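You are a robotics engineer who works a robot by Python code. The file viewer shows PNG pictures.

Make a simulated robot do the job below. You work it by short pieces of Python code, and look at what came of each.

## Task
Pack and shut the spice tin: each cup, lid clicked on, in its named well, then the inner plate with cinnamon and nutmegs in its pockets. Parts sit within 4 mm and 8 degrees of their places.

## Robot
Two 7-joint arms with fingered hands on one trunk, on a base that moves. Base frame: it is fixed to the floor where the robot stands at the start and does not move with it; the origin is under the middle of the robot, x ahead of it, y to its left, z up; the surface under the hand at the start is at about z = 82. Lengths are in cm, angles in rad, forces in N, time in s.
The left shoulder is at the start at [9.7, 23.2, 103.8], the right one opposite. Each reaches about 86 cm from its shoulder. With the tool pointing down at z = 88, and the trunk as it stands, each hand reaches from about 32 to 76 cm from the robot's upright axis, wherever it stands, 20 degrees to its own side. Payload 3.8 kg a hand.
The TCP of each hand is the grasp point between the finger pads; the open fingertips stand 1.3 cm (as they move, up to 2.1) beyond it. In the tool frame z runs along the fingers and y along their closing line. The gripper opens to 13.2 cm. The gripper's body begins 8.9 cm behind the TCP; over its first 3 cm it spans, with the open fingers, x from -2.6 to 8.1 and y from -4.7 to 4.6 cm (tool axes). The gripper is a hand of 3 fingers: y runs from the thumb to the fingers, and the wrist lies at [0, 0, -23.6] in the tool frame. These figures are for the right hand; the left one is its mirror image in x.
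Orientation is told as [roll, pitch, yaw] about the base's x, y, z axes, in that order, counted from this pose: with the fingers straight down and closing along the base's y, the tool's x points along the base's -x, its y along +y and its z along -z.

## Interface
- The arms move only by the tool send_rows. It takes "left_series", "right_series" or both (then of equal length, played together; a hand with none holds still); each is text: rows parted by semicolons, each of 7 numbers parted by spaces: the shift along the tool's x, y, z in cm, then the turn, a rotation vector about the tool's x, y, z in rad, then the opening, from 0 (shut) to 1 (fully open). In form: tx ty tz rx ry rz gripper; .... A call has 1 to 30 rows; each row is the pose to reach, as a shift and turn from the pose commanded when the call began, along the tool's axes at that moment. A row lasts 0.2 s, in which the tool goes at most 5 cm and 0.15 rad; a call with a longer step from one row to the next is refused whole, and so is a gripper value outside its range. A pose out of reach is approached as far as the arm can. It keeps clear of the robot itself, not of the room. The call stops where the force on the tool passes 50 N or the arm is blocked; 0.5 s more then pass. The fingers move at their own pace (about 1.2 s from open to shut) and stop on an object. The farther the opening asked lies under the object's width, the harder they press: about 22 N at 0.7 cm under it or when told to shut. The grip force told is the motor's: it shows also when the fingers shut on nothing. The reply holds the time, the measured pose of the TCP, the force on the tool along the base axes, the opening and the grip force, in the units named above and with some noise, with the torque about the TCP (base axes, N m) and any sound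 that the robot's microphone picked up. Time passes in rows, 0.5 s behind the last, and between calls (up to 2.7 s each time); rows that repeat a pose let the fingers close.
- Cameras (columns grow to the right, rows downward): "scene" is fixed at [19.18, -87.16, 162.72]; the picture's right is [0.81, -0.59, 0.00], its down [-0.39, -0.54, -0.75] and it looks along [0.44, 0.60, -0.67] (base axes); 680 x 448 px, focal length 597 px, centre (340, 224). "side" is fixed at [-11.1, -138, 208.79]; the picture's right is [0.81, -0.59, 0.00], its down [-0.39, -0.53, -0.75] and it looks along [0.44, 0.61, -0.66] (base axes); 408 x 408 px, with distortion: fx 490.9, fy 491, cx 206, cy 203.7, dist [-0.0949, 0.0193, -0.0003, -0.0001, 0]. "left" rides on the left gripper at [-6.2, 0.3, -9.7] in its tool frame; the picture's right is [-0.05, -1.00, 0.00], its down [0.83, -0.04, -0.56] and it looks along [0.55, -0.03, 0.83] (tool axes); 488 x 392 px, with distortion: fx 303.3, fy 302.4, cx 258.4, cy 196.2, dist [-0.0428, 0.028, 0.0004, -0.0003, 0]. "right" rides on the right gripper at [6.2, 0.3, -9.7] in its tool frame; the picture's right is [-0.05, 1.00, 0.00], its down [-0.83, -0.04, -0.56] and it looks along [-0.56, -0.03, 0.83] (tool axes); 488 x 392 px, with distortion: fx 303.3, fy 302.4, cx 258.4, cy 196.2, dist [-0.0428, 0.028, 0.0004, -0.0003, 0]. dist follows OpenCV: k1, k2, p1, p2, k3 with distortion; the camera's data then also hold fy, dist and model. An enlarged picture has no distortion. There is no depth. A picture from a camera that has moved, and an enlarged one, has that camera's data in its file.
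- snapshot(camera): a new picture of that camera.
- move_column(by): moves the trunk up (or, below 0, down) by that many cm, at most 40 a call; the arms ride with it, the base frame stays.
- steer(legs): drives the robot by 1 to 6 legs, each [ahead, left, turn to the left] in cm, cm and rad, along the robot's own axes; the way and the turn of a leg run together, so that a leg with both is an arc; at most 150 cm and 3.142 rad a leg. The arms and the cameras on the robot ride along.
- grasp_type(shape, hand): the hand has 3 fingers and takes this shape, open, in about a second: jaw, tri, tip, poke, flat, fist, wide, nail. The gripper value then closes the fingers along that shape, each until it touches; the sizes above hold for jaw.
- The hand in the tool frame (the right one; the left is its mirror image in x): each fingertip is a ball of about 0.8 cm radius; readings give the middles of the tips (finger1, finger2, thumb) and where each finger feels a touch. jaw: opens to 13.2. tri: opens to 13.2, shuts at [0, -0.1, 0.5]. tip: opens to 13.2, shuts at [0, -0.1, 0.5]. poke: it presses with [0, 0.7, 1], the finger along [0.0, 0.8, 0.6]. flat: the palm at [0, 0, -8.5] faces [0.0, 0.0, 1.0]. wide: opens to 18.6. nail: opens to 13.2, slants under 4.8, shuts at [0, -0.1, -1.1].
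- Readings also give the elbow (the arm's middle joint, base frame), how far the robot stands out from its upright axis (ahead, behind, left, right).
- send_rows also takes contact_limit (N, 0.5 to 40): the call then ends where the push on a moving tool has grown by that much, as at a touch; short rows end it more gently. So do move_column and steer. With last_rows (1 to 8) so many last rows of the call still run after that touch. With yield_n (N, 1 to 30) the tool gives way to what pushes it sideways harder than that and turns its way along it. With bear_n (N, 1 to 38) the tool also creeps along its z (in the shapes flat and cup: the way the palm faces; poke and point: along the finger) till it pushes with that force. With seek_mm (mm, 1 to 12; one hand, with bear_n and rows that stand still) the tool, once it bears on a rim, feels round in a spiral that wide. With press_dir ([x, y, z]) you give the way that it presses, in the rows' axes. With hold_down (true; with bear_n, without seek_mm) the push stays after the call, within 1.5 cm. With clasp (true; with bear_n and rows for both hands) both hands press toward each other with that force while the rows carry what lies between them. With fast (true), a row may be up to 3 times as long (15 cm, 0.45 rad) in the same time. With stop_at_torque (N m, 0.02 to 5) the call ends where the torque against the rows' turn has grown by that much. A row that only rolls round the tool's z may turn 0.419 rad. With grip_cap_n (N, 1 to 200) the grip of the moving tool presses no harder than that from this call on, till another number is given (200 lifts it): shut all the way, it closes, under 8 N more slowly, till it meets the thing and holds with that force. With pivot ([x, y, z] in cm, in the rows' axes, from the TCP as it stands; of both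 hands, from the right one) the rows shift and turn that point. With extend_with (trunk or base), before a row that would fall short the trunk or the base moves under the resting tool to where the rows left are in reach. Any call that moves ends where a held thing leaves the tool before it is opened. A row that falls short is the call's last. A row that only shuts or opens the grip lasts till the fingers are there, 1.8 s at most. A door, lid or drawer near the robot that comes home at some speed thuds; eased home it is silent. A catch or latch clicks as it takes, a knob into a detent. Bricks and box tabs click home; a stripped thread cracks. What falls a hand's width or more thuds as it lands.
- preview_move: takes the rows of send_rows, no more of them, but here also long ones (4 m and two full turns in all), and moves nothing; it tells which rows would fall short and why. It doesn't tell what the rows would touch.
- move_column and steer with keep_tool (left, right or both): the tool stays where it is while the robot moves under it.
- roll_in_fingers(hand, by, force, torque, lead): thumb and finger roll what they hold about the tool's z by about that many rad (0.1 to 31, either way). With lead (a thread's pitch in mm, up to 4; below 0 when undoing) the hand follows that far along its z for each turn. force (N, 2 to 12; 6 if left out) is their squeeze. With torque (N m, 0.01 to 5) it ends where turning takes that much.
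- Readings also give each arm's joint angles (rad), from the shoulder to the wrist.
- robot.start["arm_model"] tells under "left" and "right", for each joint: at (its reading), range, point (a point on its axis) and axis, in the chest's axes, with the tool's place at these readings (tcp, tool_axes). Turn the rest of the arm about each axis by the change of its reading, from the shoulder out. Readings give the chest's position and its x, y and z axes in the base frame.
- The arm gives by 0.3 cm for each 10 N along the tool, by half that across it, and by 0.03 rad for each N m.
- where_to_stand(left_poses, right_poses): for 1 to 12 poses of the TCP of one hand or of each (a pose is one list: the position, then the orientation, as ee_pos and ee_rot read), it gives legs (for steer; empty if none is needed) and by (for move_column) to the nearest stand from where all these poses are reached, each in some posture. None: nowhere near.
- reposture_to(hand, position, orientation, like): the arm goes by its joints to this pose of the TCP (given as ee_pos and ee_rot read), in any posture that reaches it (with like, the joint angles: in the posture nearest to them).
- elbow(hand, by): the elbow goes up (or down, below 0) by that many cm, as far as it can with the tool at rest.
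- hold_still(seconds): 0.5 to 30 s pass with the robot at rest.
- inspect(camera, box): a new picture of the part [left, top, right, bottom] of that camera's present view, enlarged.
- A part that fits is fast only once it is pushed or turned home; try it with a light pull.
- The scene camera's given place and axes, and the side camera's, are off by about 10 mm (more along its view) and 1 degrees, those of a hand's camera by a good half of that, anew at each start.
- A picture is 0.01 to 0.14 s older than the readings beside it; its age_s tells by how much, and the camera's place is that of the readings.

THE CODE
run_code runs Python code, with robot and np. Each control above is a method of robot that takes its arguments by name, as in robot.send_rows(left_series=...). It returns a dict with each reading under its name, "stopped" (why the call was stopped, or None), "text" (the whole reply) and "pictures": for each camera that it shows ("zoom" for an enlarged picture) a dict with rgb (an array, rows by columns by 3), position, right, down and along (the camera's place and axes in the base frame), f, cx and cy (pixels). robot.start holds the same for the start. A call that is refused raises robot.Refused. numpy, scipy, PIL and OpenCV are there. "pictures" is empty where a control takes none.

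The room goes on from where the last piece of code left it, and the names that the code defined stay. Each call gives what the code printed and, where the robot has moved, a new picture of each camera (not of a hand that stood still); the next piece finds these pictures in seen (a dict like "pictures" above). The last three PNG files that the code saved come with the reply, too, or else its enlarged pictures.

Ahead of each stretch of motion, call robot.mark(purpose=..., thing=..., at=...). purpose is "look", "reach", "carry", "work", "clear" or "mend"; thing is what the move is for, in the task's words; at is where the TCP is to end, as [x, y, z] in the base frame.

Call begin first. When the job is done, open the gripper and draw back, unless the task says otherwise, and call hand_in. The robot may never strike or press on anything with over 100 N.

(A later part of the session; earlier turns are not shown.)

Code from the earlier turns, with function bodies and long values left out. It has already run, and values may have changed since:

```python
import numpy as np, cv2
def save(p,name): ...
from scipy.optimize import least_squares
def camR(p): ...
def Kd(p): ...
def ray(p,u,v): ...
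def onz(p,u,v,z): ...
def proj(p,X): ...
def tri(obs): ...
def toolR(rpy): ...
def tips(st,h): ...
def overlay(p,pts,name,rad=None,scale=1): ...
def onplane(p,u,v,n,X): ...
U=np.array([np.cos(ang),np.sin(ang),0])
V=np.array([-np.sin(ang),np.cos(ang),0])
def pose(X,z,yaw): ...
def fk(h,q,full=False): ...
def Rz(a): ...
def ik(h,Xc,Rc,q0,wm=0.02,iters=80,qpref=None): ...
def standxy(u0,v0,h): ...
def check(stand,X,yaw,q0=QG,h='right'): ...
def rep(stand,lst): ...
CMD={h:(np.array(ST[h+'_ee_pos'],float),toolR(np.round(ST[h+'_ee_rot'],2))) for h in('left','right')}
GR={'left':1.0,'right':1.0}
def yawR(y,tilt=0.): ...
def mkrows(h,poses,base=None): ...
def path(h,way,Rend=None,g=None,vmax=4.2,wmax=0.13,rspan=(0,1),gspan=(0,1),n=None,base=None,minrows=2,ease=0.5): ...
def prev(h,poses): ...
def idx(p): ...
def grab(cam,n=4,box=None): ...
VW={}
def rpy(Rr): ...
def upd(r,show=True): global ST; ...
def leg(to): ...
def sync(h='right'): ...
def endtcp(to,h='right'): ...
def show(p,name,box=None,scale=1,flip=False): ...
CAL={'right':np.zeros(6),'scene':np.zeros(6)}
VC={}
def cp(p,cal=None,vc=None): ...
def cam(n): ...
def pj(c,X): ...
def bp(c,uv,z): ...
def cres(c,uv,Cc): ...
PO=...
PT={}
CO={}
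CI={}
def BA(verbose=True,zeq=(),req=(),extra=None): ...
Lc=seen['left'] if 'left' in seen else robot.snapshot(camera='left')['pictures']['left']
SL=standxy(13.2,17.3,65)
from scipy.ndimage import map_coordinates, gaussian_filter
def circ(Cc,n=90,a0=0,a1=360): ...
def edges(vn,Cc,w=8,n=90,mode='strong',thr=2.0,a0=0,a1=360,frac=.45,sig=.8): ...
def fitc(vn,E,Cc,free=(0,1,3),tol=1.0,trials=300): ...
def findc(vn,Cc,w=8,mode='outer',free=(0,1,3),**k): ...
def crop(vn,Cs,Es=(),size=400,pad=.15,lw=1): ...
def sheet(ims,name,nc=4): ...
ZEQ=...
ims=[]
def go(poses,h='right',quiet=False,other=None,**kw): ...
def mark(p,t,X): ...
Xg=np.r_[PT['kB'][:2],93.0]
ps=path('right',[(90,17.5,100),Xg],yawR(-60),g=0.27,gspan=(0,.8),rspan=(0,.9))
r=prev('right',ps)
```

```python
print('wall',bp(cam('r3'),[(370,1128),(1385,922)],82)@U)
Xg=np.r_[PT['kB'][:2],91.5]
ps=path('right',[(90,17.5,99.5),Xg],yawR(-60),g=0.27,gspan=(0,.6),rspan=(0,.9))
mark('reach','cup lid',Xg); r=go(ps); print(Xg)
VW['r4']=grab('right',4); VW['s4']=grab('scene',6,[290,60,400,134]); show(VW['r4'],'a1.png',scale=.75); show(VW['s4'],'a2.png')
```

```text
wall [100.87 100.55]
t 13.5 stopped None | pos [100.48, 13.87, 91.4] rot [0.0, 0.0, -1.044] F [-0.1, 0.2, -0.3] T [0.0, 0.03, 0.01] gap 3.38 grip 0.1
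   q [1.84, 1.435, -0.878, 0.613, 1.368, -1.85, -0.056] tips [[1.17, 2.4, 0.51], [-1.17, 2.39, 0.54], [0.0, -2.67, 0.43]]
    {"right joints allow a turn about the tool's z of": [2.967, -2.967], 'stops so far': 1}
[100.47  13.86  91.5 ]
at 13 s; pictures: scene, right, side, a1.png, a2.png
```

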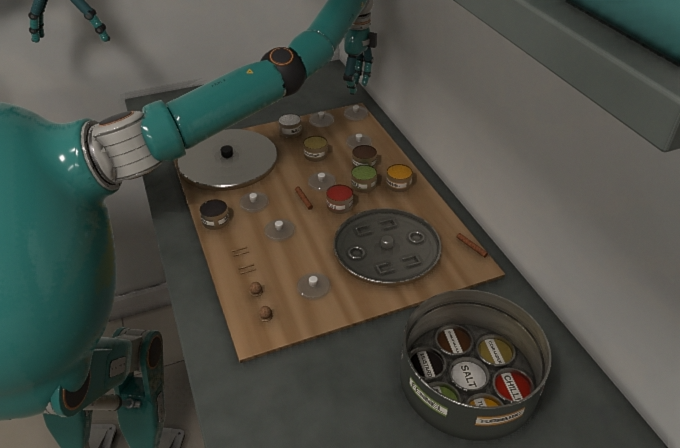

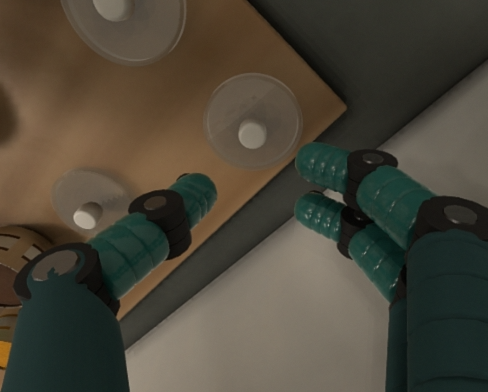

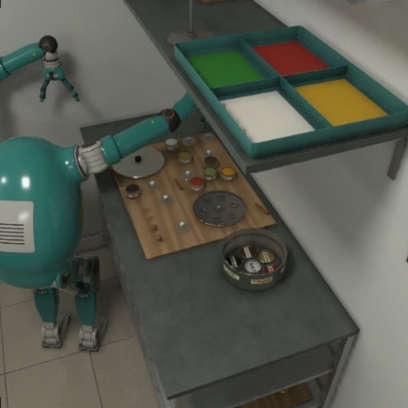

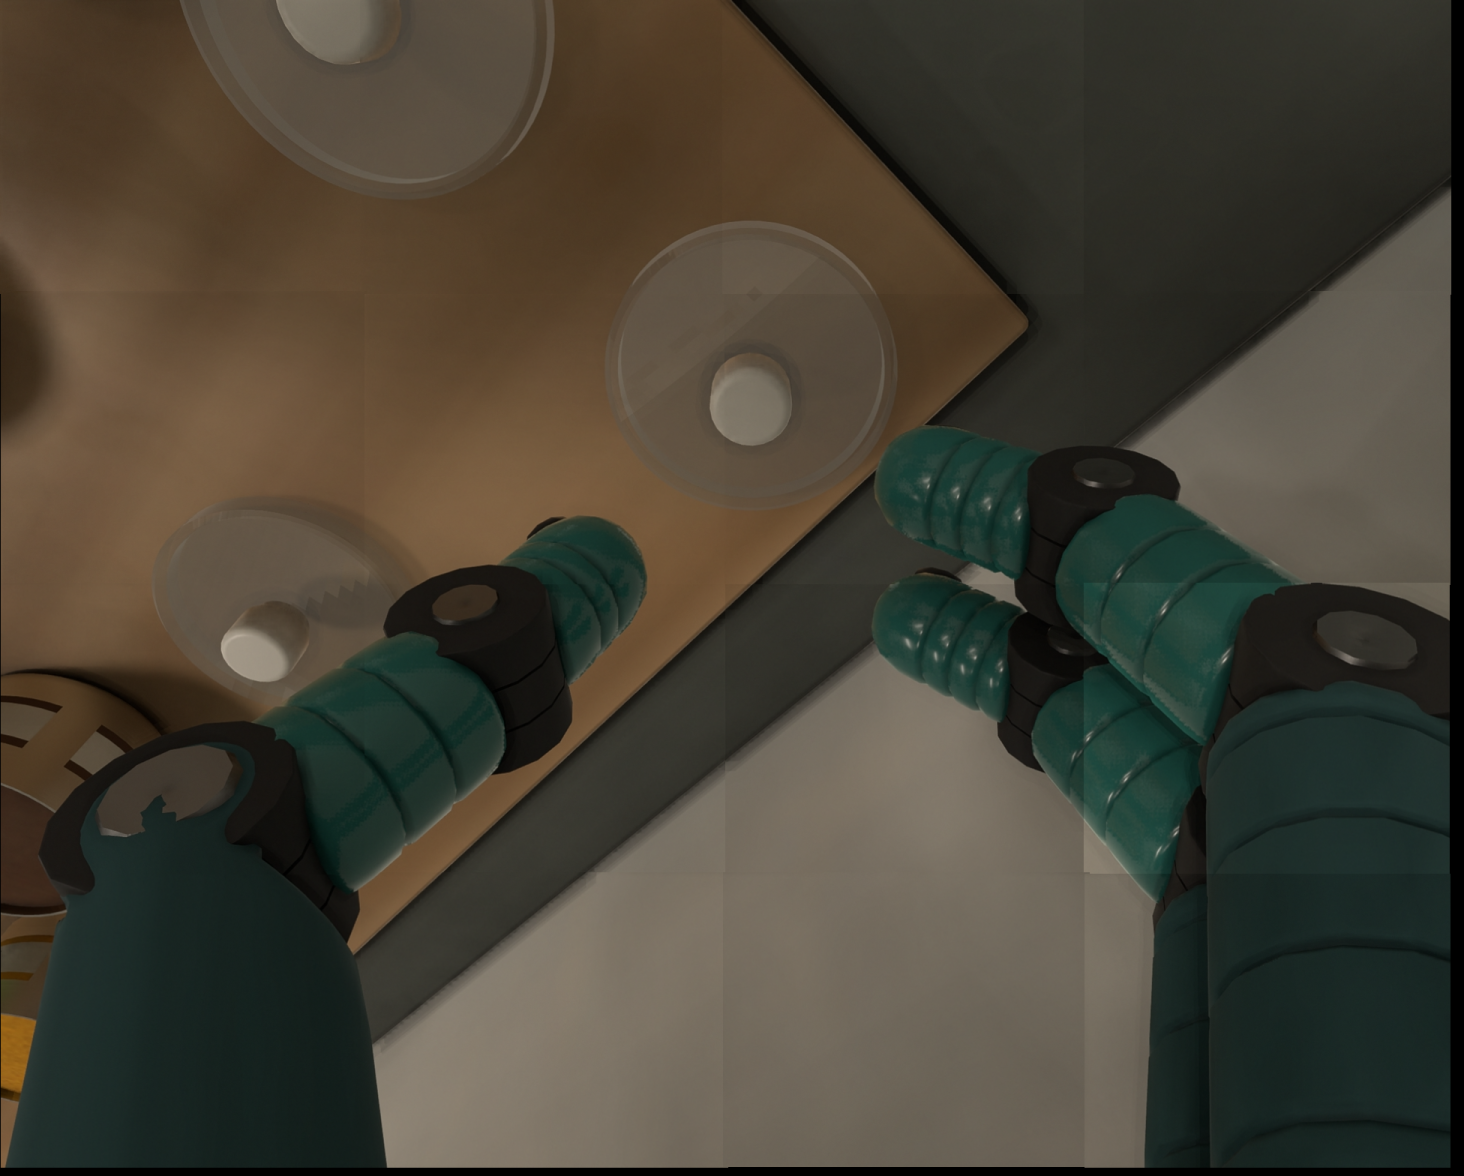

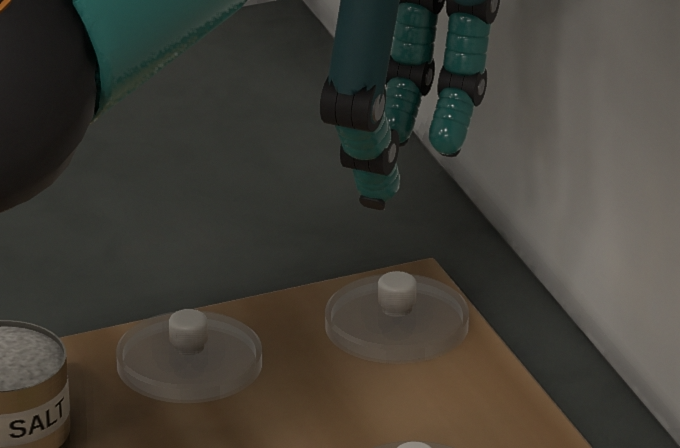

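```python
PAR={'cal_right':CAL['right'].copy(),'cal_scene':CAL['scene'].copy(),'zb':np.array([82.8]),'lid':np.array([2.95,.6]),'knob':np.array([.75,2.2,.15]),'cup':np.array([2.68,3.7])}
TERMS={}
def pcam(P,v): return cp(VW[v],P['cal_'+VW[v]['cam']],P.get('v_'+v))
def addview(v):
    if 'v_'+v not in PAR:
        PAR['v_'+v]=np.zeros(6); sg=np.r_[[.015]*3,[.0006]*3] if VW[v]['cam']=='right' else np.r_[[.002]*3,[.00005]*3]
        TERMS['pv_'+v]=(['v_'+v],lambda P:P['v_'+v]/sg)
    return ['cal_'+VW[v]['cam'],'v_'+v]
TERMS['prior']=(['cal_right','cal_scene','knob'],lambda P:np.r_[P['cal_right']/np.r_[[.6]*3,[.012]*3],P['cal_scene']/np.r_[[1.2,1.2,2.5],[.02]*3],(P['knob'][2]-.15)/.05])
def addpt(k,v,uv,sg=2.0):
    TERMS[f'pt_{k}_{v}']=(addview(v)+['p_'+k],lambda P:(pj(pcam(P,v),P['p_'+k])[0]-uv)/sg)
TH=np.linspace(0,2*np.pi,96,endpoint=False); CS=np.c_[np.cos(TH),np.sin(TH)]
def rev(xy,prof): return np.vstack([np.c_[xy+r*CS,np.full(96,z)] for r,z in prof])
def knobM(P,xy,zb=None):
    r,h,e=P['knob']; zb=P['zb'][0] if zb is None else zb
    return rev(xy,[(r-e+e*np.cos(a),zb+h-e+e*np.sin(a)) for a in(0,.4,.8,1.2,1.57)]+[(r,zb+h-.9)])
def lidM(P,xy,zb=None):
    r,h=P['lid']; zb=P['zb'][0] if zb is None else zb; return rev(xy,[(r,zb),(r,zb+h)])
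def sil(vn,c,M,w=6,mode='strong',thr=1.5,keep=None,n=72,sig=1.0):
    p=VW[vn] if isinstance(vn,str) else vn
    if 'sm' not in p: p['sm']=gaussian_filter(p['rgb'].astype(np.float32),(.8,.8,0))
    im=p['sm']; Q0=pj(c,M); a=np.linspace(0,2*np.pi,n,endpoint=False); N=np.c_[np.cos(a),np.sin(a)]; I=np.argmax(N@Q0.T,1); s=np.arange(-w,w+.01,.5); E=[];NN=[]
    for nn,i in zip(N,I):
        p0=Q0[i]
        if keep is not None and not keep(M[i],p0): continue
        if not(w+3<p0[0]<im.shape[1]-w-20 and w+3<p0[1]<im.shape[0]-w-15): continue
        tt=np.array([-nn[1],nn[0]]); prof=0
        for o in(-2,-1,0,1,2):
            Q=p0+np.outer(s,nn)+o*tt; prof=prof+np.stack([map_coordinates(im[...,k],[Q[:,1],Q[:,0]],order=1) for k in range(3)],1)/5
        gv=np.gradient(prof,.5,axis=0)
        g={'strong':np.linalg.norm(gv,axis=1),'dark_out':np.maximum(-gv.sum(1),0)/1.7,'brown_out':np.maximum(gv[:,0]-gv[:,2],0)-0.3*np.minimum(gv[:,2],0)}[mode]
        j=np.argmax(g)
        if j in(0,len(g)-1) or g[j]<thr: continue
        d=(g[j-1]-g[j+1])/(2*(g[j-1]-2*g[j]+g[j+1])); E.append(p0+(s[j]+.5*d)*nn); NN.append(nn)
    return np.array(E).reshape(-1,2),np.array(NN).reshape(-1,2)
def sres(c,M,E,N): return (E*N).sum(1)-(N@pj(c,M).T).max(1)
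def findsil(vn,c,Mf,xy,ws=(12,5,3),**k):
    xy=np.array(xy,float)
    for w in ws:
        E,N=sil(vn,c,Mf(xy),w,**k)
        if len(E)<6: return xy,E,N
        xy=least_squares(lambda x:sres(c,Mf(x),E,N),xy,loss='cauchy',f_scale=max(1,w/4)).x
    ok=np.abs(sres(c,Mf(xy),E,N))<2.5
    return xy,E[ok],N[ok]
def solve(fixed=(),it=8,show=()):
    keys=[k for k in PAR if k not in fixed and any(k in d for d,_ in TERMS.values())]; off=np.r_[0,np.cumsum([len(PAR[k]) for k in keys])]; ix={k:slice(off[i],off[i+1]) for i,k in enumerate(keys)}
    for t in range(it):
        H=np.eye(off[-1])*1e-4; b=np.zeros(off[-1]); cost=0; rep_={}
        for nm,(deps,f) in TERMS.items():
            r0=f(PAR); 
            if len(r0)==0: continue
            wt=np.sqrt(min(1,12/len(r0)))/(1+(r0/2)**2)**.5 if not nm.startswith('pr') else np.ones(len(r0)); cols=[];J=[]
            for k in deps:
                if k not in ix: continue
                for j in range(len(PAR[k])):
                    o=PAR[k][j]; PAR[k][j]=o+1e-5; J.append((f(PAR)-r0)/1e-5); PAR[k][j]=o; cols.append(ix[k].start+j)
            cost+=((r0*wt)**2).sum(); rep_[nm]=np.sqrt((r0**2).mean())
            if not cols: continue
            J=np.array(J).T*wt[:,None]; H[np.ix_(cols,cols)]+=J.T@J; b[cols]+=J.T@(r0*wt)
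        dx=-np.linalg.solve(H,b)
        for k in keys: PAR[k]+=dx[ix[k]]
    sd=np.sqrt(np.diag(np.linalg.inv(H))); CAL['right']=PAR['cal_right'].copy(); CAL['scene']=PAR['cal_scene'].copy()
    for k in PAR:
        if k.startswith('v_'): VC[k[2:]]=PAR[k].copy()
    print('cost',round(cost,1),'bad',{k:round(float(v),1) for k,v in rep_.items() if v>1.8})
    for k in keys:
        if k.startswith('cal'): print(k,PAR[k][:3],np.degrees(PAR[k][3:]),'sd',sd[ix[k]][:3],np.degrees(sd[ix[k]][3:]))
        elif any(k.startswith(s) for s in show): print(k,np.round(PAR[k],3).tolist(),sd[ix[k]])
for k,o in PO.items():
    if k[0]=='k' or k in('salt','coriander','chilli','fennel','turmeric'): continue
    PAR['p_'+k]=PT[k].copy()
    for v,uv in o.items(): addpt(k,v,np.array(uv,float))
addpt('bc_fl','r4',np.array([1374.,432]),4)
def zeq(g): TERMS['prz_'+g[0]]=(['p_'+k for k in g],lambda P:(lambda z:(z-z.mean())/.02)(np.array([P['p_'+k][2] for k in g])))
for g in ZEQ:
    if g[0]!='kG': zeq(g)
TERMS['przb']=(['zb','p_bc_nr'],lambda P:(P['zb']-P['p_bc_nr'][2])/.05)
for k in 'ABCDG': PAR['l_'+k]=PT['k'+k][:2].copy()
for k in('salt','coriander','chilli','fennel','turmeric'): PAR['c_'+k]=PT[k][:2].copy()
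PAR['knob'][1]=PT['kB'][2]-82.8; PAR['cup'][1]=PT['salt'][2]-82.8
def draw(vn,c,Ms,Es=(),size=400,pad=.15):
    p=VW[vn] if isinstance(vn,str) else vn; Hs=[cv2.convexHull(pj(c,M).astype(np.float32))[:,0] for M in Ms]; A=np.vstack(Hs); m=(A.max(0)+A.min(0))/2; h=(A.max(0)-A.min(0)).max()*(.5+pad); s=size/2/h
    M=np.array([[s,0,size/2-s*m[0]],[0,s,size/2-s*m[1]]],float); im=cv2.warpAffine(p['rgb'],M,(size,size),flags=cv2.INTER_CUBIC)
    im=np.clip(im*(min(2.0,120/max(im.mean(),1))),0,255).astype(np.uint8)
    for P in Hs:
        for q in (P*s+M[:,2])[::3]: cv2.circle(im,tuple(np.int32(np.round(q*16))),11,(0,255,255),-1,cv2.LINE_AA,4)
    for E in Es:
        for q in E*s+M[:,2]: cv2.circle(im,tuple(np.int32(np.round(q*16))),11,(255,0,255),-1,cv2.LINE_AA,4)
    if isinstance(vn,str): cv2.putText(im,vn,(4,16),0,.6,(255,255,255),1)
    return im
def addlid(k,v,ws=(14,6,3),lid=True):
    d=addview(v); c=pcam(PAR,v); key='l_'+k
    xy,E,N=findsil(v,c,lambda x:knobM(PAR,x),PAR[key],ws,mode='dark_out',keep=lambda X,p:X[2]>PAR['zb'][0]+PAR['knob'][1]-.5)
    TERMS[f'knob_{k}_{v}']=(d+[key,'knob','zb'],lambda P:sres(pcam(P,v),knobM(P,P[key]),E,N)/.7)
    x2,E2,N2=findsil(v,c,lambda x:lidM(PAR,x),xy,(6,4),mode='brown_out',thr=1.0)
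    if lid: TERMS[f'lid_{k}_{v}']=(d+[key,'lid','zb'],lambda P:sres(pcam(P,v),lidM(P,P[key]),E2,N2)/1.0)
    print(k,v,xy,len(E),x2,len(E2)); return draw(v,c,[knobM(PAR,xy),lidM(PAR,x2)],[E,E2])
LV={'A':['r2','r3','r4','s4'],'B':['r2','r3','r4','s4'],'C':['r2','r4','s0'],'D':['r2','s0'],'G':['r0','s0']}
ims=[addlid(k,v) for k,vs in LV.items() for v in vs]; sheet(ims,'a1.png')
```

```text
A r2 [92.09 16.76] 36 [91.92 16.82] 49
A r3 [91.93 16.72] 37 [91.78 16.7 ] 34
A r4 [91.74 16.78] 17 [91.74 16.71] 19
A s4 [91.92 16.94] 36 [91.79 16.84] 42
B r2 [100.88  13.82] 36 [100.65  13.82] 44
B r3 [100.71  13.79] 36 [100.49  13.83] 39
B r4 [100.52  13.85] 29 [100.56  13.76] 41
B s4 [100.63  14.04] 36 [100.51  14.  ] 43
C r2 [93.35  3.18] 37 [93.16  3.15] 44
C r4 [92.95  3.19] 34 [92.87  3.15] 32
C s0 [93.19  3.54] 36 [93.2   3.61] 52
D r2 [77.27 -3.92] 34 [77.41 -3.94] 27
D s0 [77.28 -3.49] 36 [77.23 -3.47] 47
G r0 [ 58.32 -27.49] 36 [ 58.23 -27.49] 42
G s0 [ 58.25 -27.37] 36 [ 58.35 -27.45] 42
at 13 s; pictures: a1.png
```

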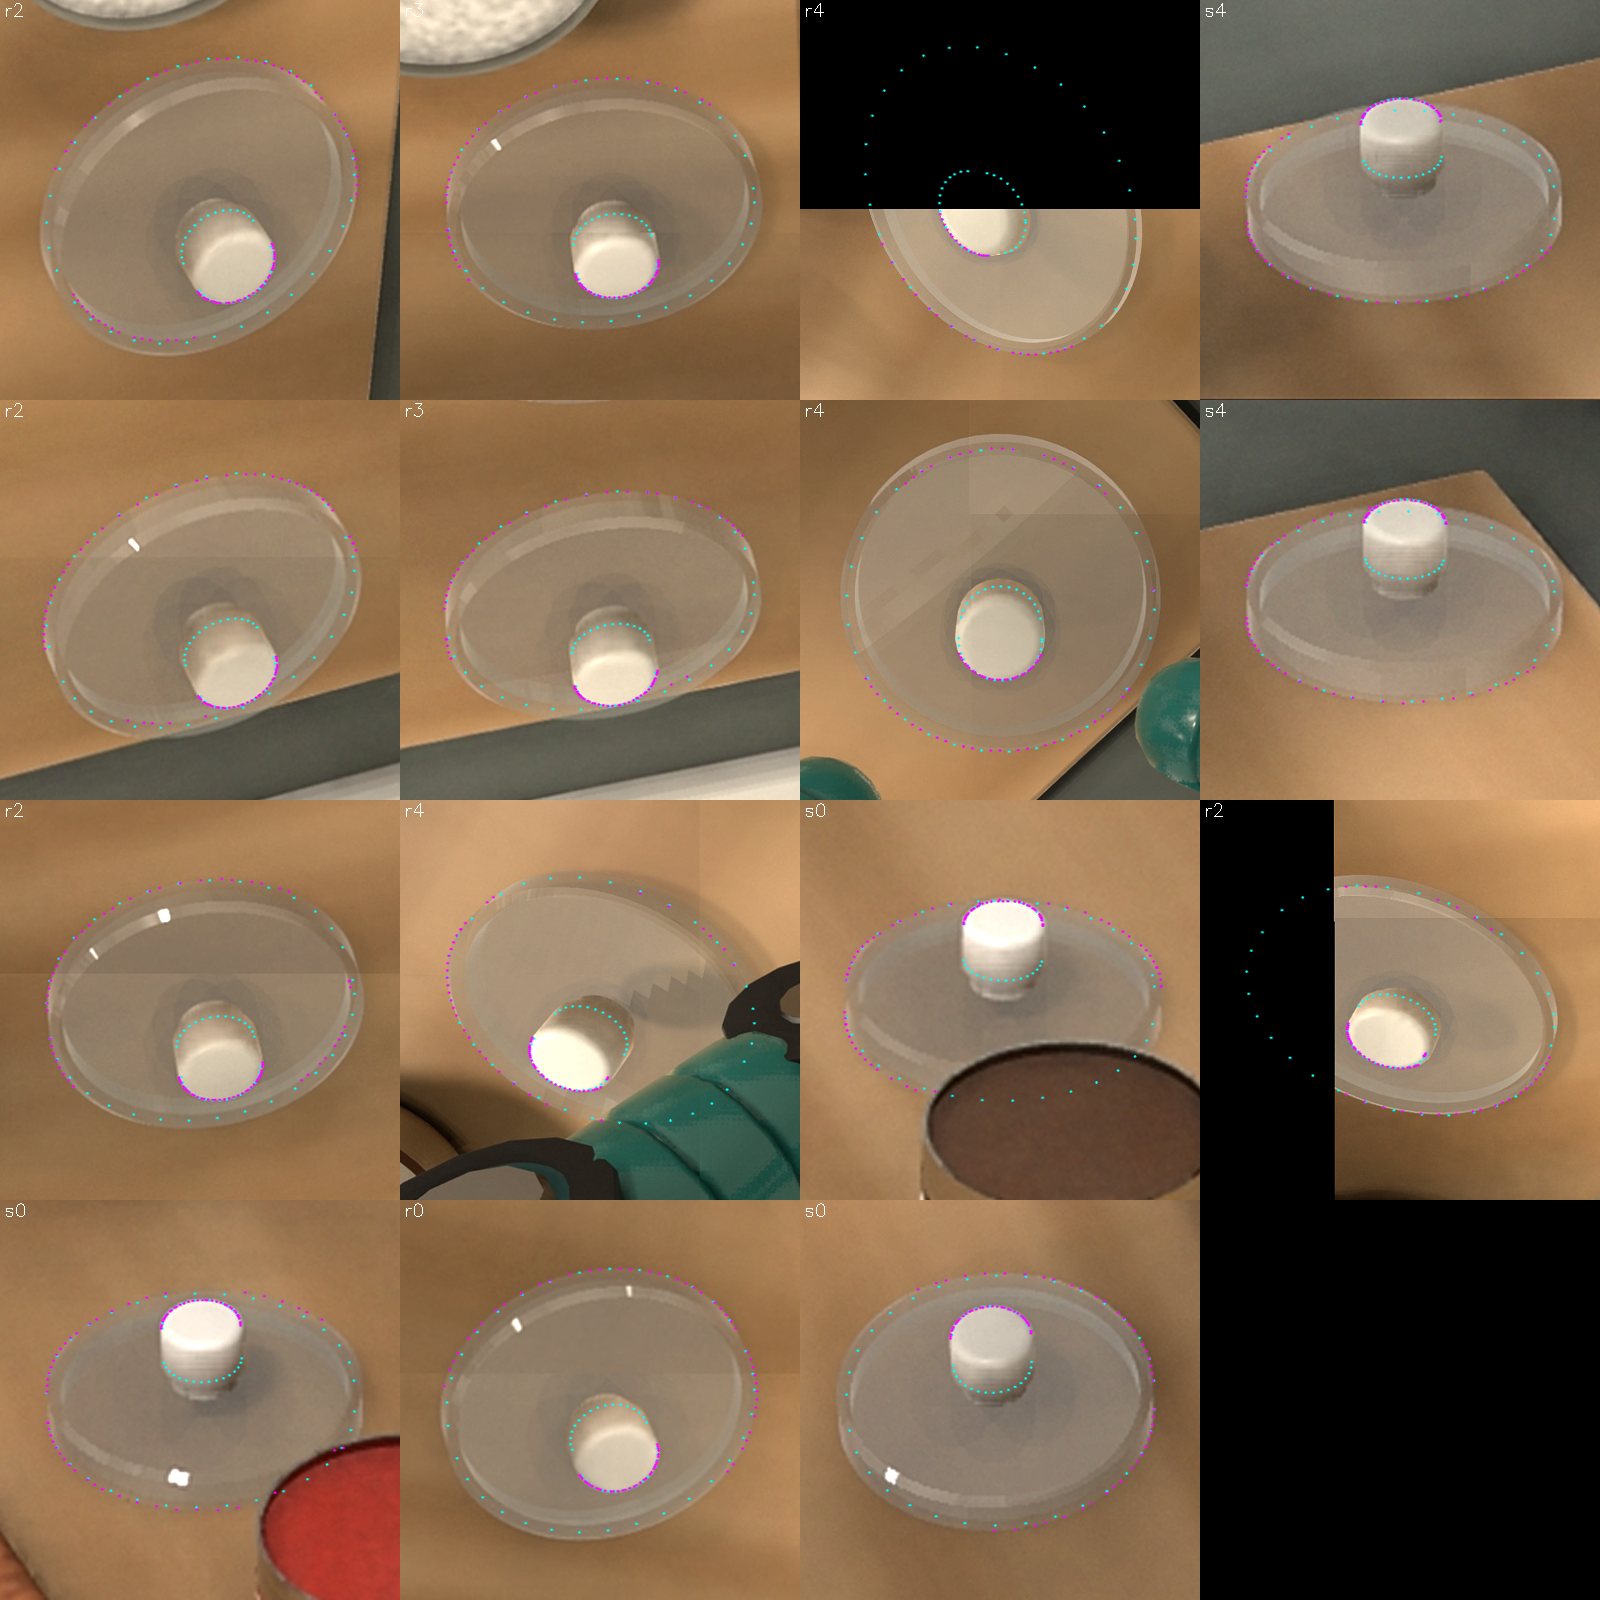

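```python
def cupC(P,k): return np.r_[P['c_'+k],P['zb'][0]+P['cup'][1],P['cup'][0]]
def ringsearch(vn,Cc,span=.5,step=.04,n=72,a0=0,a1=360):
    p=VW[vn] if isinstance(vn,str) else vn; c=cam(vn)
    if 'sm' not in p: p['sm']=gaussian_filter(p['rgb'].astype(np.float32),(.8,.8,0))
    im=p['sm']; best=(-1,None); px=np.linalg.norm(Cc[:3]-c[0])/c[2]
    for dx in np.arange(-span,span+1e-6,step):
        for dy in np.arange(-span,span+1e-6,step):
            D_=Cc+[dx,dy,0,0]; A=pj(c,circ(D_+[0,0,0,1.5*px],n,a0,a1)); B=pj(c,circ(D_-[0,0,0,1.5*px],n,a0,a1))
            a=cv2.remap(im,A[None,:,0].astype(np.float32),A[None,:,1].astype(np.float32),cv2.INTER_LINEAR)[0]; b=cv2.remap(im,B[None,:,0].astype(np.float32),B[None,:,1].astype(np.float32),cv2.INTER_LINEAR)[0]
            s=np.sqrt(np.linalg.norm(a-b,axis=1)).sum()
            if s>best[0]: best=(s,D_)
    return best[1]
def addcup(k,v,w=4,span=.3,**kw):
    d=addview(v); Cc=cupC(PAR,k)
    if span: Cc=ringsearch(v,Cc-[0,0,0,.05],span)+[0,0,0,.05]
    C2,E=findc(v,Cc,w=w,frac=.25,free=(0,1),**kw)
    TERMS[f'cup_{k}_{v}']=(d+['c_'+k,'cup','zb'],lambda P:cres(pcam(P,v),E,cupC(P,k))/(0.8 if VW[v]['cam']=='right' else 1.2)); print(k,v,C2,len(E))
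    return crop(v,[C2],[E])
PAR['lid'][:]=(3.03,.8); PAR['knob'][:2]=(.78,2.4)
import io,contextlib
for it in range(2):
    with contextlib.redirect_stdout(io.StringIO()):
        ims=[addlid(k,v) for k,vs in LV.items() for v in vs]
    solve(show=('lid','knob','zb'),it=5)
PAR['c_garam']=bp(cam('s0'),[(778,248)],PAR['zb'][0]+PAR['cup'][1])[0,:2]
for k,uv in {'salt':(479,117),'coriander':(581,209),'chilli':(679,410),'fennel':(777,329),'turmeric':(918,326)}.items(): PAR['c_'+k]=bp(cam('s0'),[uv],PAR['zb'][0]+PAR['cup'][1])[0,:2]
CV={'salt':['r2','r3','s0'],'coriander':['r2','r3','s0'],'chilli':['r0','s0'],'fennel':['r0','s0'],'turmeric':['r0','s0'],'garam':['s0','r2']}
ims2=[addcup(k,v) for k,vs in CV.items() for v in vs]
solve(show=('lid','knob','zb','cup','l_','c_'),it=5); sheet(ims[:8]+ims2,'a1.png',6)
```

```text
cost 62.7 bad {}
cal_right [ 0.07 -0.12 -0.11] [-0.25 -0.37 -0.15] sd [0.05 0.1  0.07] [0.05 0.06 0.04]
cal_scene [ 0.6   0.74 -0.98] [ 0.06 -0.31 -0.84] sd [0.16 0.14 0.18] [0.06 0.07 0.06]
zb [82.898] [0.11]
lid [3.017, 0.664] [0.   0.02]
knob [0.793, 2.195, 0.183] [0.   0.02 0.03]
cost 59.5 bad {'pv_r2': 1.9}
cal_right [ 0.06 -0.14 -0.1 ] [-0.24 -0.38 -0.15] sd [0.05 0.1  0.07] [0.05 0.06 0.04]
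cal_scene [ 0.61  0.75 -0.97] [ 0.06 -0.3  -0.84] sd [0.16 0.14 0.18] [0.06 0.07 0.06]
zb [82.885] [0.11]
lid [3.018, 0.661] [0.   0.02]
knob [0.794, 2.195, 0.189] [0.   0.02 0.03]
salt r2 [82.9  17.13 86.53  2.68] 89
salt r3 [82.88 17.13 86.53  2.68] 77
salt s0 [82.91 17.15 86.53  2.68] 87
coriander r2 [82.15  5.54 86.53  2.68] 50
coriander r3 [82.15  5.48 86.53  2.68] 47
coriander s0 [82.07  5.31 86.53  2.68] 72
chilli r0 [ 75.65 -12.47  86.53   2.68] 63
chilli s0 [ 75.62 -12.47  86.53   2.68] 69
fennel r0 [ 83.71 -10.15  86.53   2.68] 89
fennel s0 [ 83.88 -10.08  86.53   2.68] 80
turmeric r0 [ 89.95 -14.57  86.53   2.68] 87
turmeric s0 [ 89.96 -14.58  86.53   2.68] 73
garam s0 [88.58 -4.4  86.53  2.68] 81
garam r2 [88.58 -4.24 86.53  2.68] 52
cost 137.3 bad {'pv_r2': 2.7}
cal_right [-0.03 -0.23 -0.09] [-0.19 -0.47 -0.13] sd [0.04 0.09 0.07] [0.04 0.04 0.04]
cal_scene [ 0.54  0.72 -1.02] [ 0.1  -0.32 -0.76] sd [0.13 0.13 0.15] [0.05 0.06 0.05]
zb [82.84] [0.1]
lid [3.017, 0.661] [0.   0.02]
knob [0.794, 2.195, 0.19] [0.   0.02 0.03]
cup [2.684, 3.59] [0.   0.02]
l_A [91.806, 16.769] [0.04 0.05]
l_B [100.463, 13.866] [0.04 0.05]
l_C [93.042, 3.334] [0.03 0.04]
l_D [77.204, -3.715] [0.03 0.04]
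l_G [58.226, -27.591] [0.04 0.04]
c_salt [82.835, 17.13] [0.04 0.05]
c_coriander [82.091, 5.501] [0.03 0.04]
c_chilli [75.663, -12.381] [0.04 0.05]
c_fennel [83.808, -10.034] [0.04 0.05]
c_turmeric [90.012, -14.474] [0.05 0.05]
c_garam [88.557, -4.271] [0.04 0.04]
at 13 s; pictures: none, as the robot has not moved
```

```python
TERMS['pv_r2']=(['v_r2'],lambda P:P['v_r2']/np.r_[[.1]*3,[.003]*3])
solve(show=('lid','knob','zb','cup','l_','c_','v_r'),it=4)
def tcp_for(xy,z,Rr,off=(0,.17)): return np.r_[np.array(xy)-(Rr@np.array([off[0],off[1],0]))[:2],z]
sync(); Rg=yawR(-60); Xg=tcp_for(PAR['l_B'],PAR['zb'][0]+PAR['lid'][1]+1.42,Rg); print(Xg)
ps=path('right',[Xg],Rg,g=0.2,vmax=1.8,ease=1.0)
ps+=[(Xg,Rg,0.0)]
mark('reach','cup lid',Xg); r=go(ps); print(r['text'])
VW['r5']=grab('right',3); VW['s5']=grab('scene',6,[290,60,400,134]); show(VW['r5'],'a1.png'); show(VW['s5'],'a2.png',scale=1.5)
```

```text
cost 125.0 bad {}
cal_right [-0.06 -0.31 -0.02] [-0.17 -0.46 -0.11] sd [0.05 0.09 0.08] [0.04 0.05 0.04]
cal_scene [ 0.6   0.83 -1.01] [ 0.09 -0.28 -0.76] sd [0.13 0.14 0.15] [0.05 0.06 0.05]
zb [82.75] [0.11]
lid [3.017, 0.663] [0.   0.02]
knob [0.794, 2.196, 0.191] [0.   0.02 0.03]
cup [2.686, 3.586] [0.   0.02]
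v_r0 [0.001, 0.002, -0.004, 0.0, -0.0, 0.0] [0.01 0.01 0.01 0.   0.   0.  ]
v_r1 [0.0, -0.001, 0.002, -0.0, 0.0, -0.0] [0.01 0.01 0.01 0.   0.   0.  ]
v_r2 [0.006, 0.02, -0.11, -0.005, -0.0, -0.0] [0.04 0.04 0.03 0.   0.   0.  ]
v_r3 [-0.0, -0.006, 0.006, 0.0, 0.0, -0.002] [0.01 0.01 0.01 0.   0.   0.  ]
v_r4 [-0.001, 0.004, -0.002, -0.0, 0.0, 0.0] [0.01 0.01 0.01 0.   0.   0.  ]
l_A [91.762, 16.772] [0.04 0.05]
l_B [100.418, 13.869] [0.04 0.05]
l_C [92.998, 3.331] [0.04 0.04]
l_D [77.156, -3.733] [0.04 0.04]
l_G [58.192, -27.624] [0.04 0.04]
c_salt [82.797, 17.136] [0.04 0.05]
c_coriander [82.052, 5.5] [0.04 0.04]
c_chilli [75.627, -12.401] [0.04 0.05]
c_fennel [83.771, -10.051] [0.05 0.05]
c_turmeric [89.98, -14.488] [0.05 0.05]
c_garam [88.521, -4.286] [0.04 0.04]
[100.27  13.78  84.83]
t 15.7 stopped None | pos [100.41, 13.78, 85.32] rot [0.011, 0.0, -1.045] F [0.9, 1.3, 6.4] T [0.02, -0.08, 0.03] gap 1.49 grip 0.0
   q [1.642, 1.485, -0.897, 0.764, 1.52, -1.7, 0.026] tips [[1.21, 1.52, 0.61], [-1.19, 1.49, 0.66], [0.03, -1.66, 0.53]]
    {'right_touch': [[1.22, 1.46, 1.52], [-1.02, 1.34, 1.53], [-0.03, -1.56, 1.11]], "right joints allow a turn about the tool's z of": [2.967, -2.967], 'stops so far': 1}
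time: 15.7
left_ee_pos: [46.34, 45.85, 107.42]
left_ee_rot: [0.001, -0.002, 0.861]
left_ft_force: [0.9, 0.3, -0.1]
left_wrist_torque: [0.01, -0.03, 0.01]
left_finger_gap: 13.2
left_grip_force: 0.1
left_shape: jaw
left_fingertips: [[-1.11, 7.39, 0.51], [1.21, 7.4, 0.45], [0.02, -7.57, 0.37]]
left_joint angles: [2.478, 0.712, -1.051, 1.484, -1.152, 1.981, -0.096]
left_elbow: [22.73, 59.07, 118.21]
right_ee_pos: [100.41, 13.78, 85.32]
right_ee_rot: [0.011, 0.0, -1.045]
right_ft_force: [0.9, 1.3, 6.4]
right_wrist_torque: [0.02, -0.08, 0.03]
right_finger_gap: 1.49
right_grip_force: 0.0
right_shape: jaw
right_fingertips: [[1.21, 1.52, 0.61], [-1.19, 1.49, 0.66], [0.03, -1.66, 0.53]]
right_touch: [[1.22, 1.46, 1.52], [-1.02, 1.34, 1.53], [-0.03, -1.56, 1.11]]
right_joint angles: [1.642, 1.485, -0.897, 0.764, 1.52, -1.7, 0.026]
right_elbow: [73.31, 0.84, 104.85]
right joints allow a turn about the tool's z of: [2.967, -2.967]
trunk travel left (down, up): [-32.7, 15.5]
robot x, y, heading: [17.29, 12.94, 0.859]
stands out: [60.8, 28.3, 32.9, 66.9]
chest position: [20.57, 16.76, 102.79]
chest axes: [[0.5602, 0.651, -0.5122], [-0.7581, 0.6521, -0.0004], [0.3337, 0.3885, 0.8589]]
stops so far: 1
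at 16 s; pictures: scene, right, side, a1.png, a2.png
```

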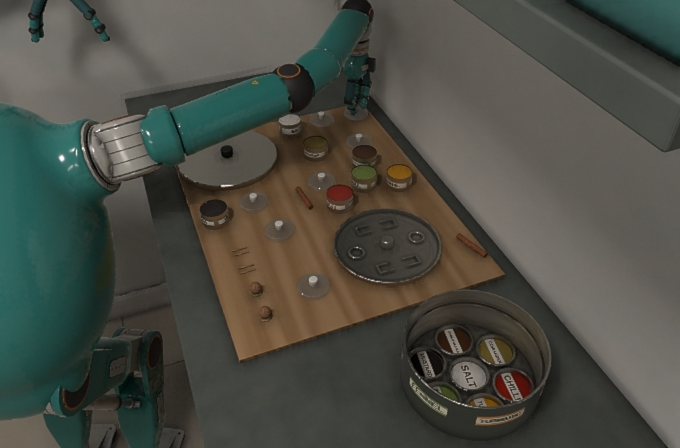

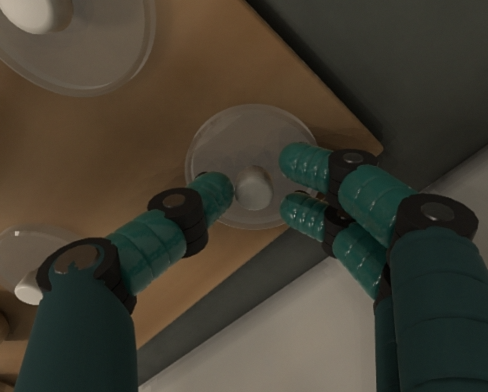

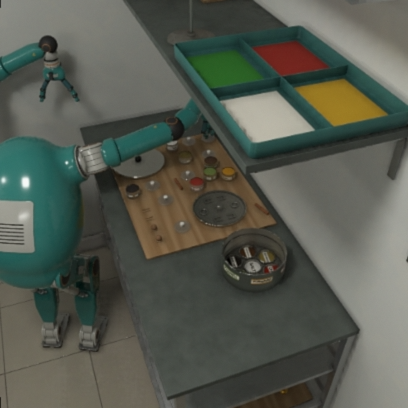

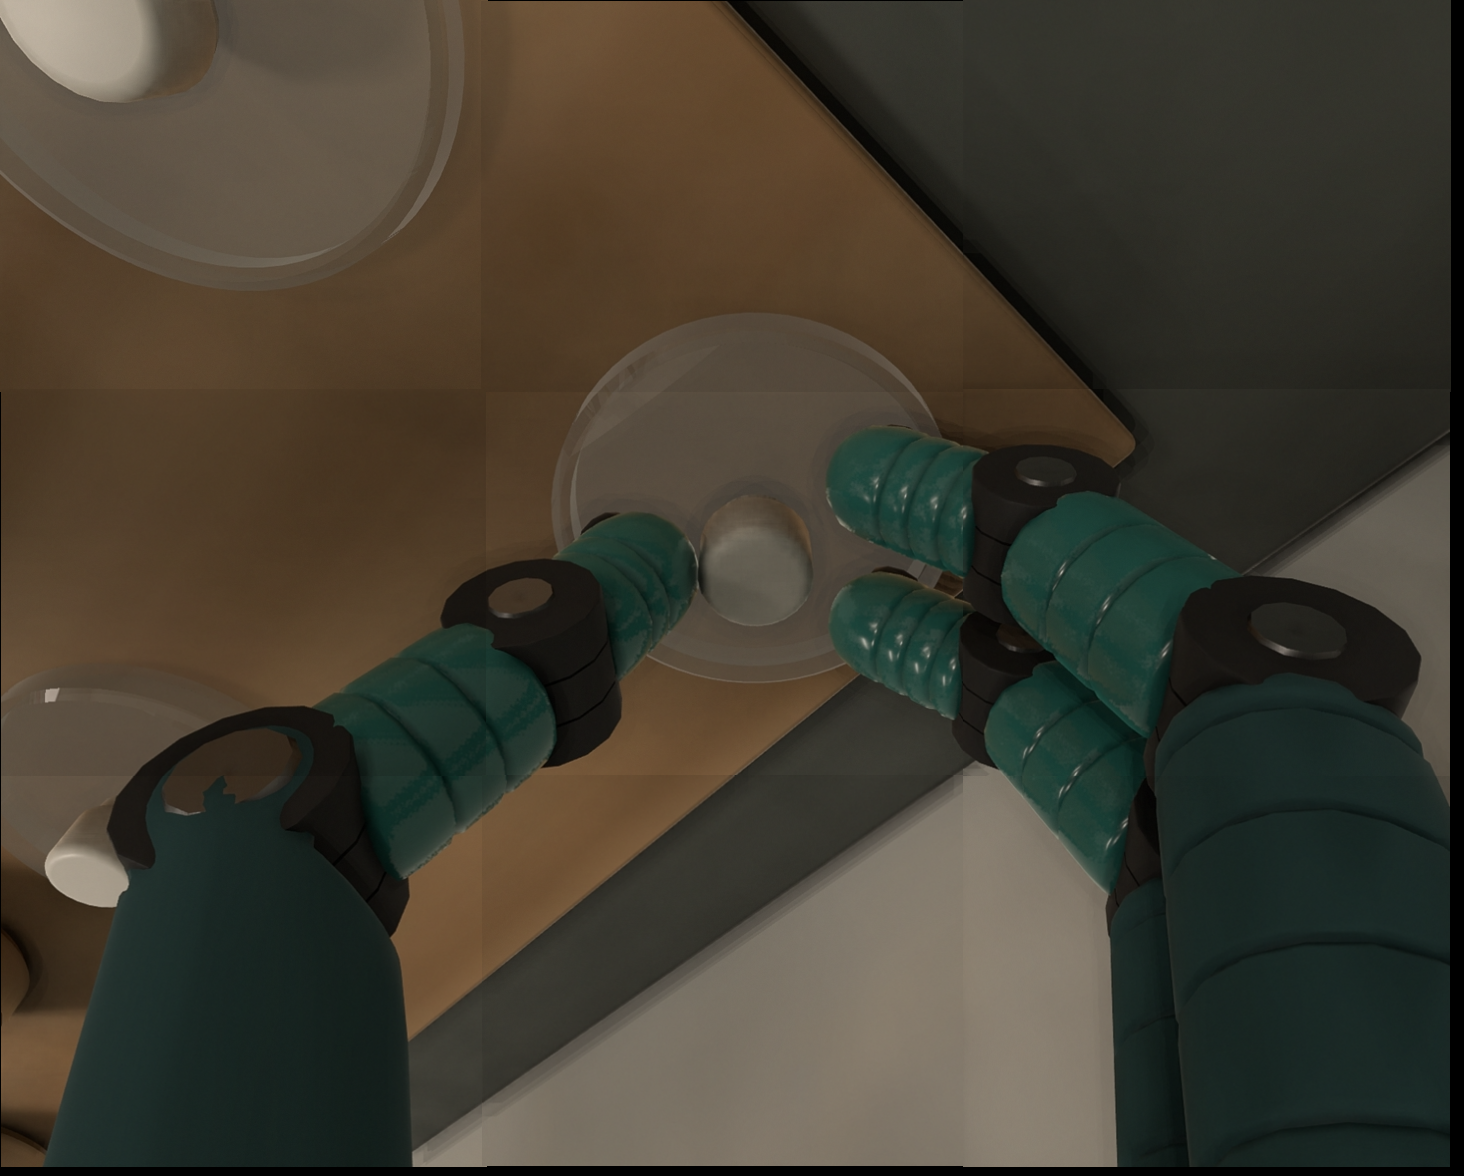

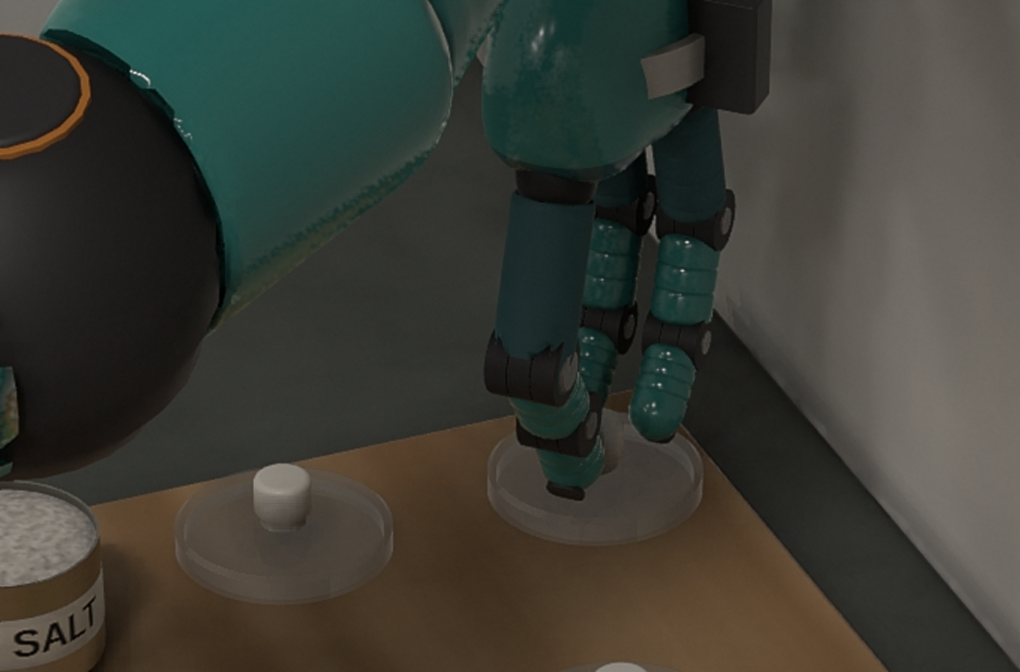

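```python
TERMS['pr_touch']=(['zb','lid'],lambda P:np.array([(P['zb'][0]+P['lid'][1]-83.8)/.04]))
Xg=CMD['right'][0]+[0,0,.55]
mark('reach','cup lid',Xg); r=go([(Xg,Rg,0.0)]*3)
VW['r6']=grab('right',3); show(VW['r6'],'a1.png')
```

```text
t 16.8 stopped None | pos [100.27, 13.86, 85.32] rot [0.002, -0.002, -1.045] F [0.4, 0.0, -0.7] T [-0.01, -0.02, 0.02] gap 0.59 grip 17.7
   q [1.651, 1.482, -0.899, 0.756, 1.513, -1.712, 0.023] tips [[1.1, 0.52, 0.47], [-1.2, 0.56, 0.49], [-0.03, -1.53, 0.4]]
    {'left_mean force': [-0.34, 0.11, 0.19], 'right_mean force': [0.09, 0.15, -0.3], 'right_touch': [[0.73, 0.21, 0.5], [-0.75, 0.31, 0.58], [-0.04, -0.87, 0.38]], "right joints allow a turn about the tool's z of": [2.967, -2.967], 'stops so far': 1}
at 17 s; pictures: scene, right, side, a1.png
```

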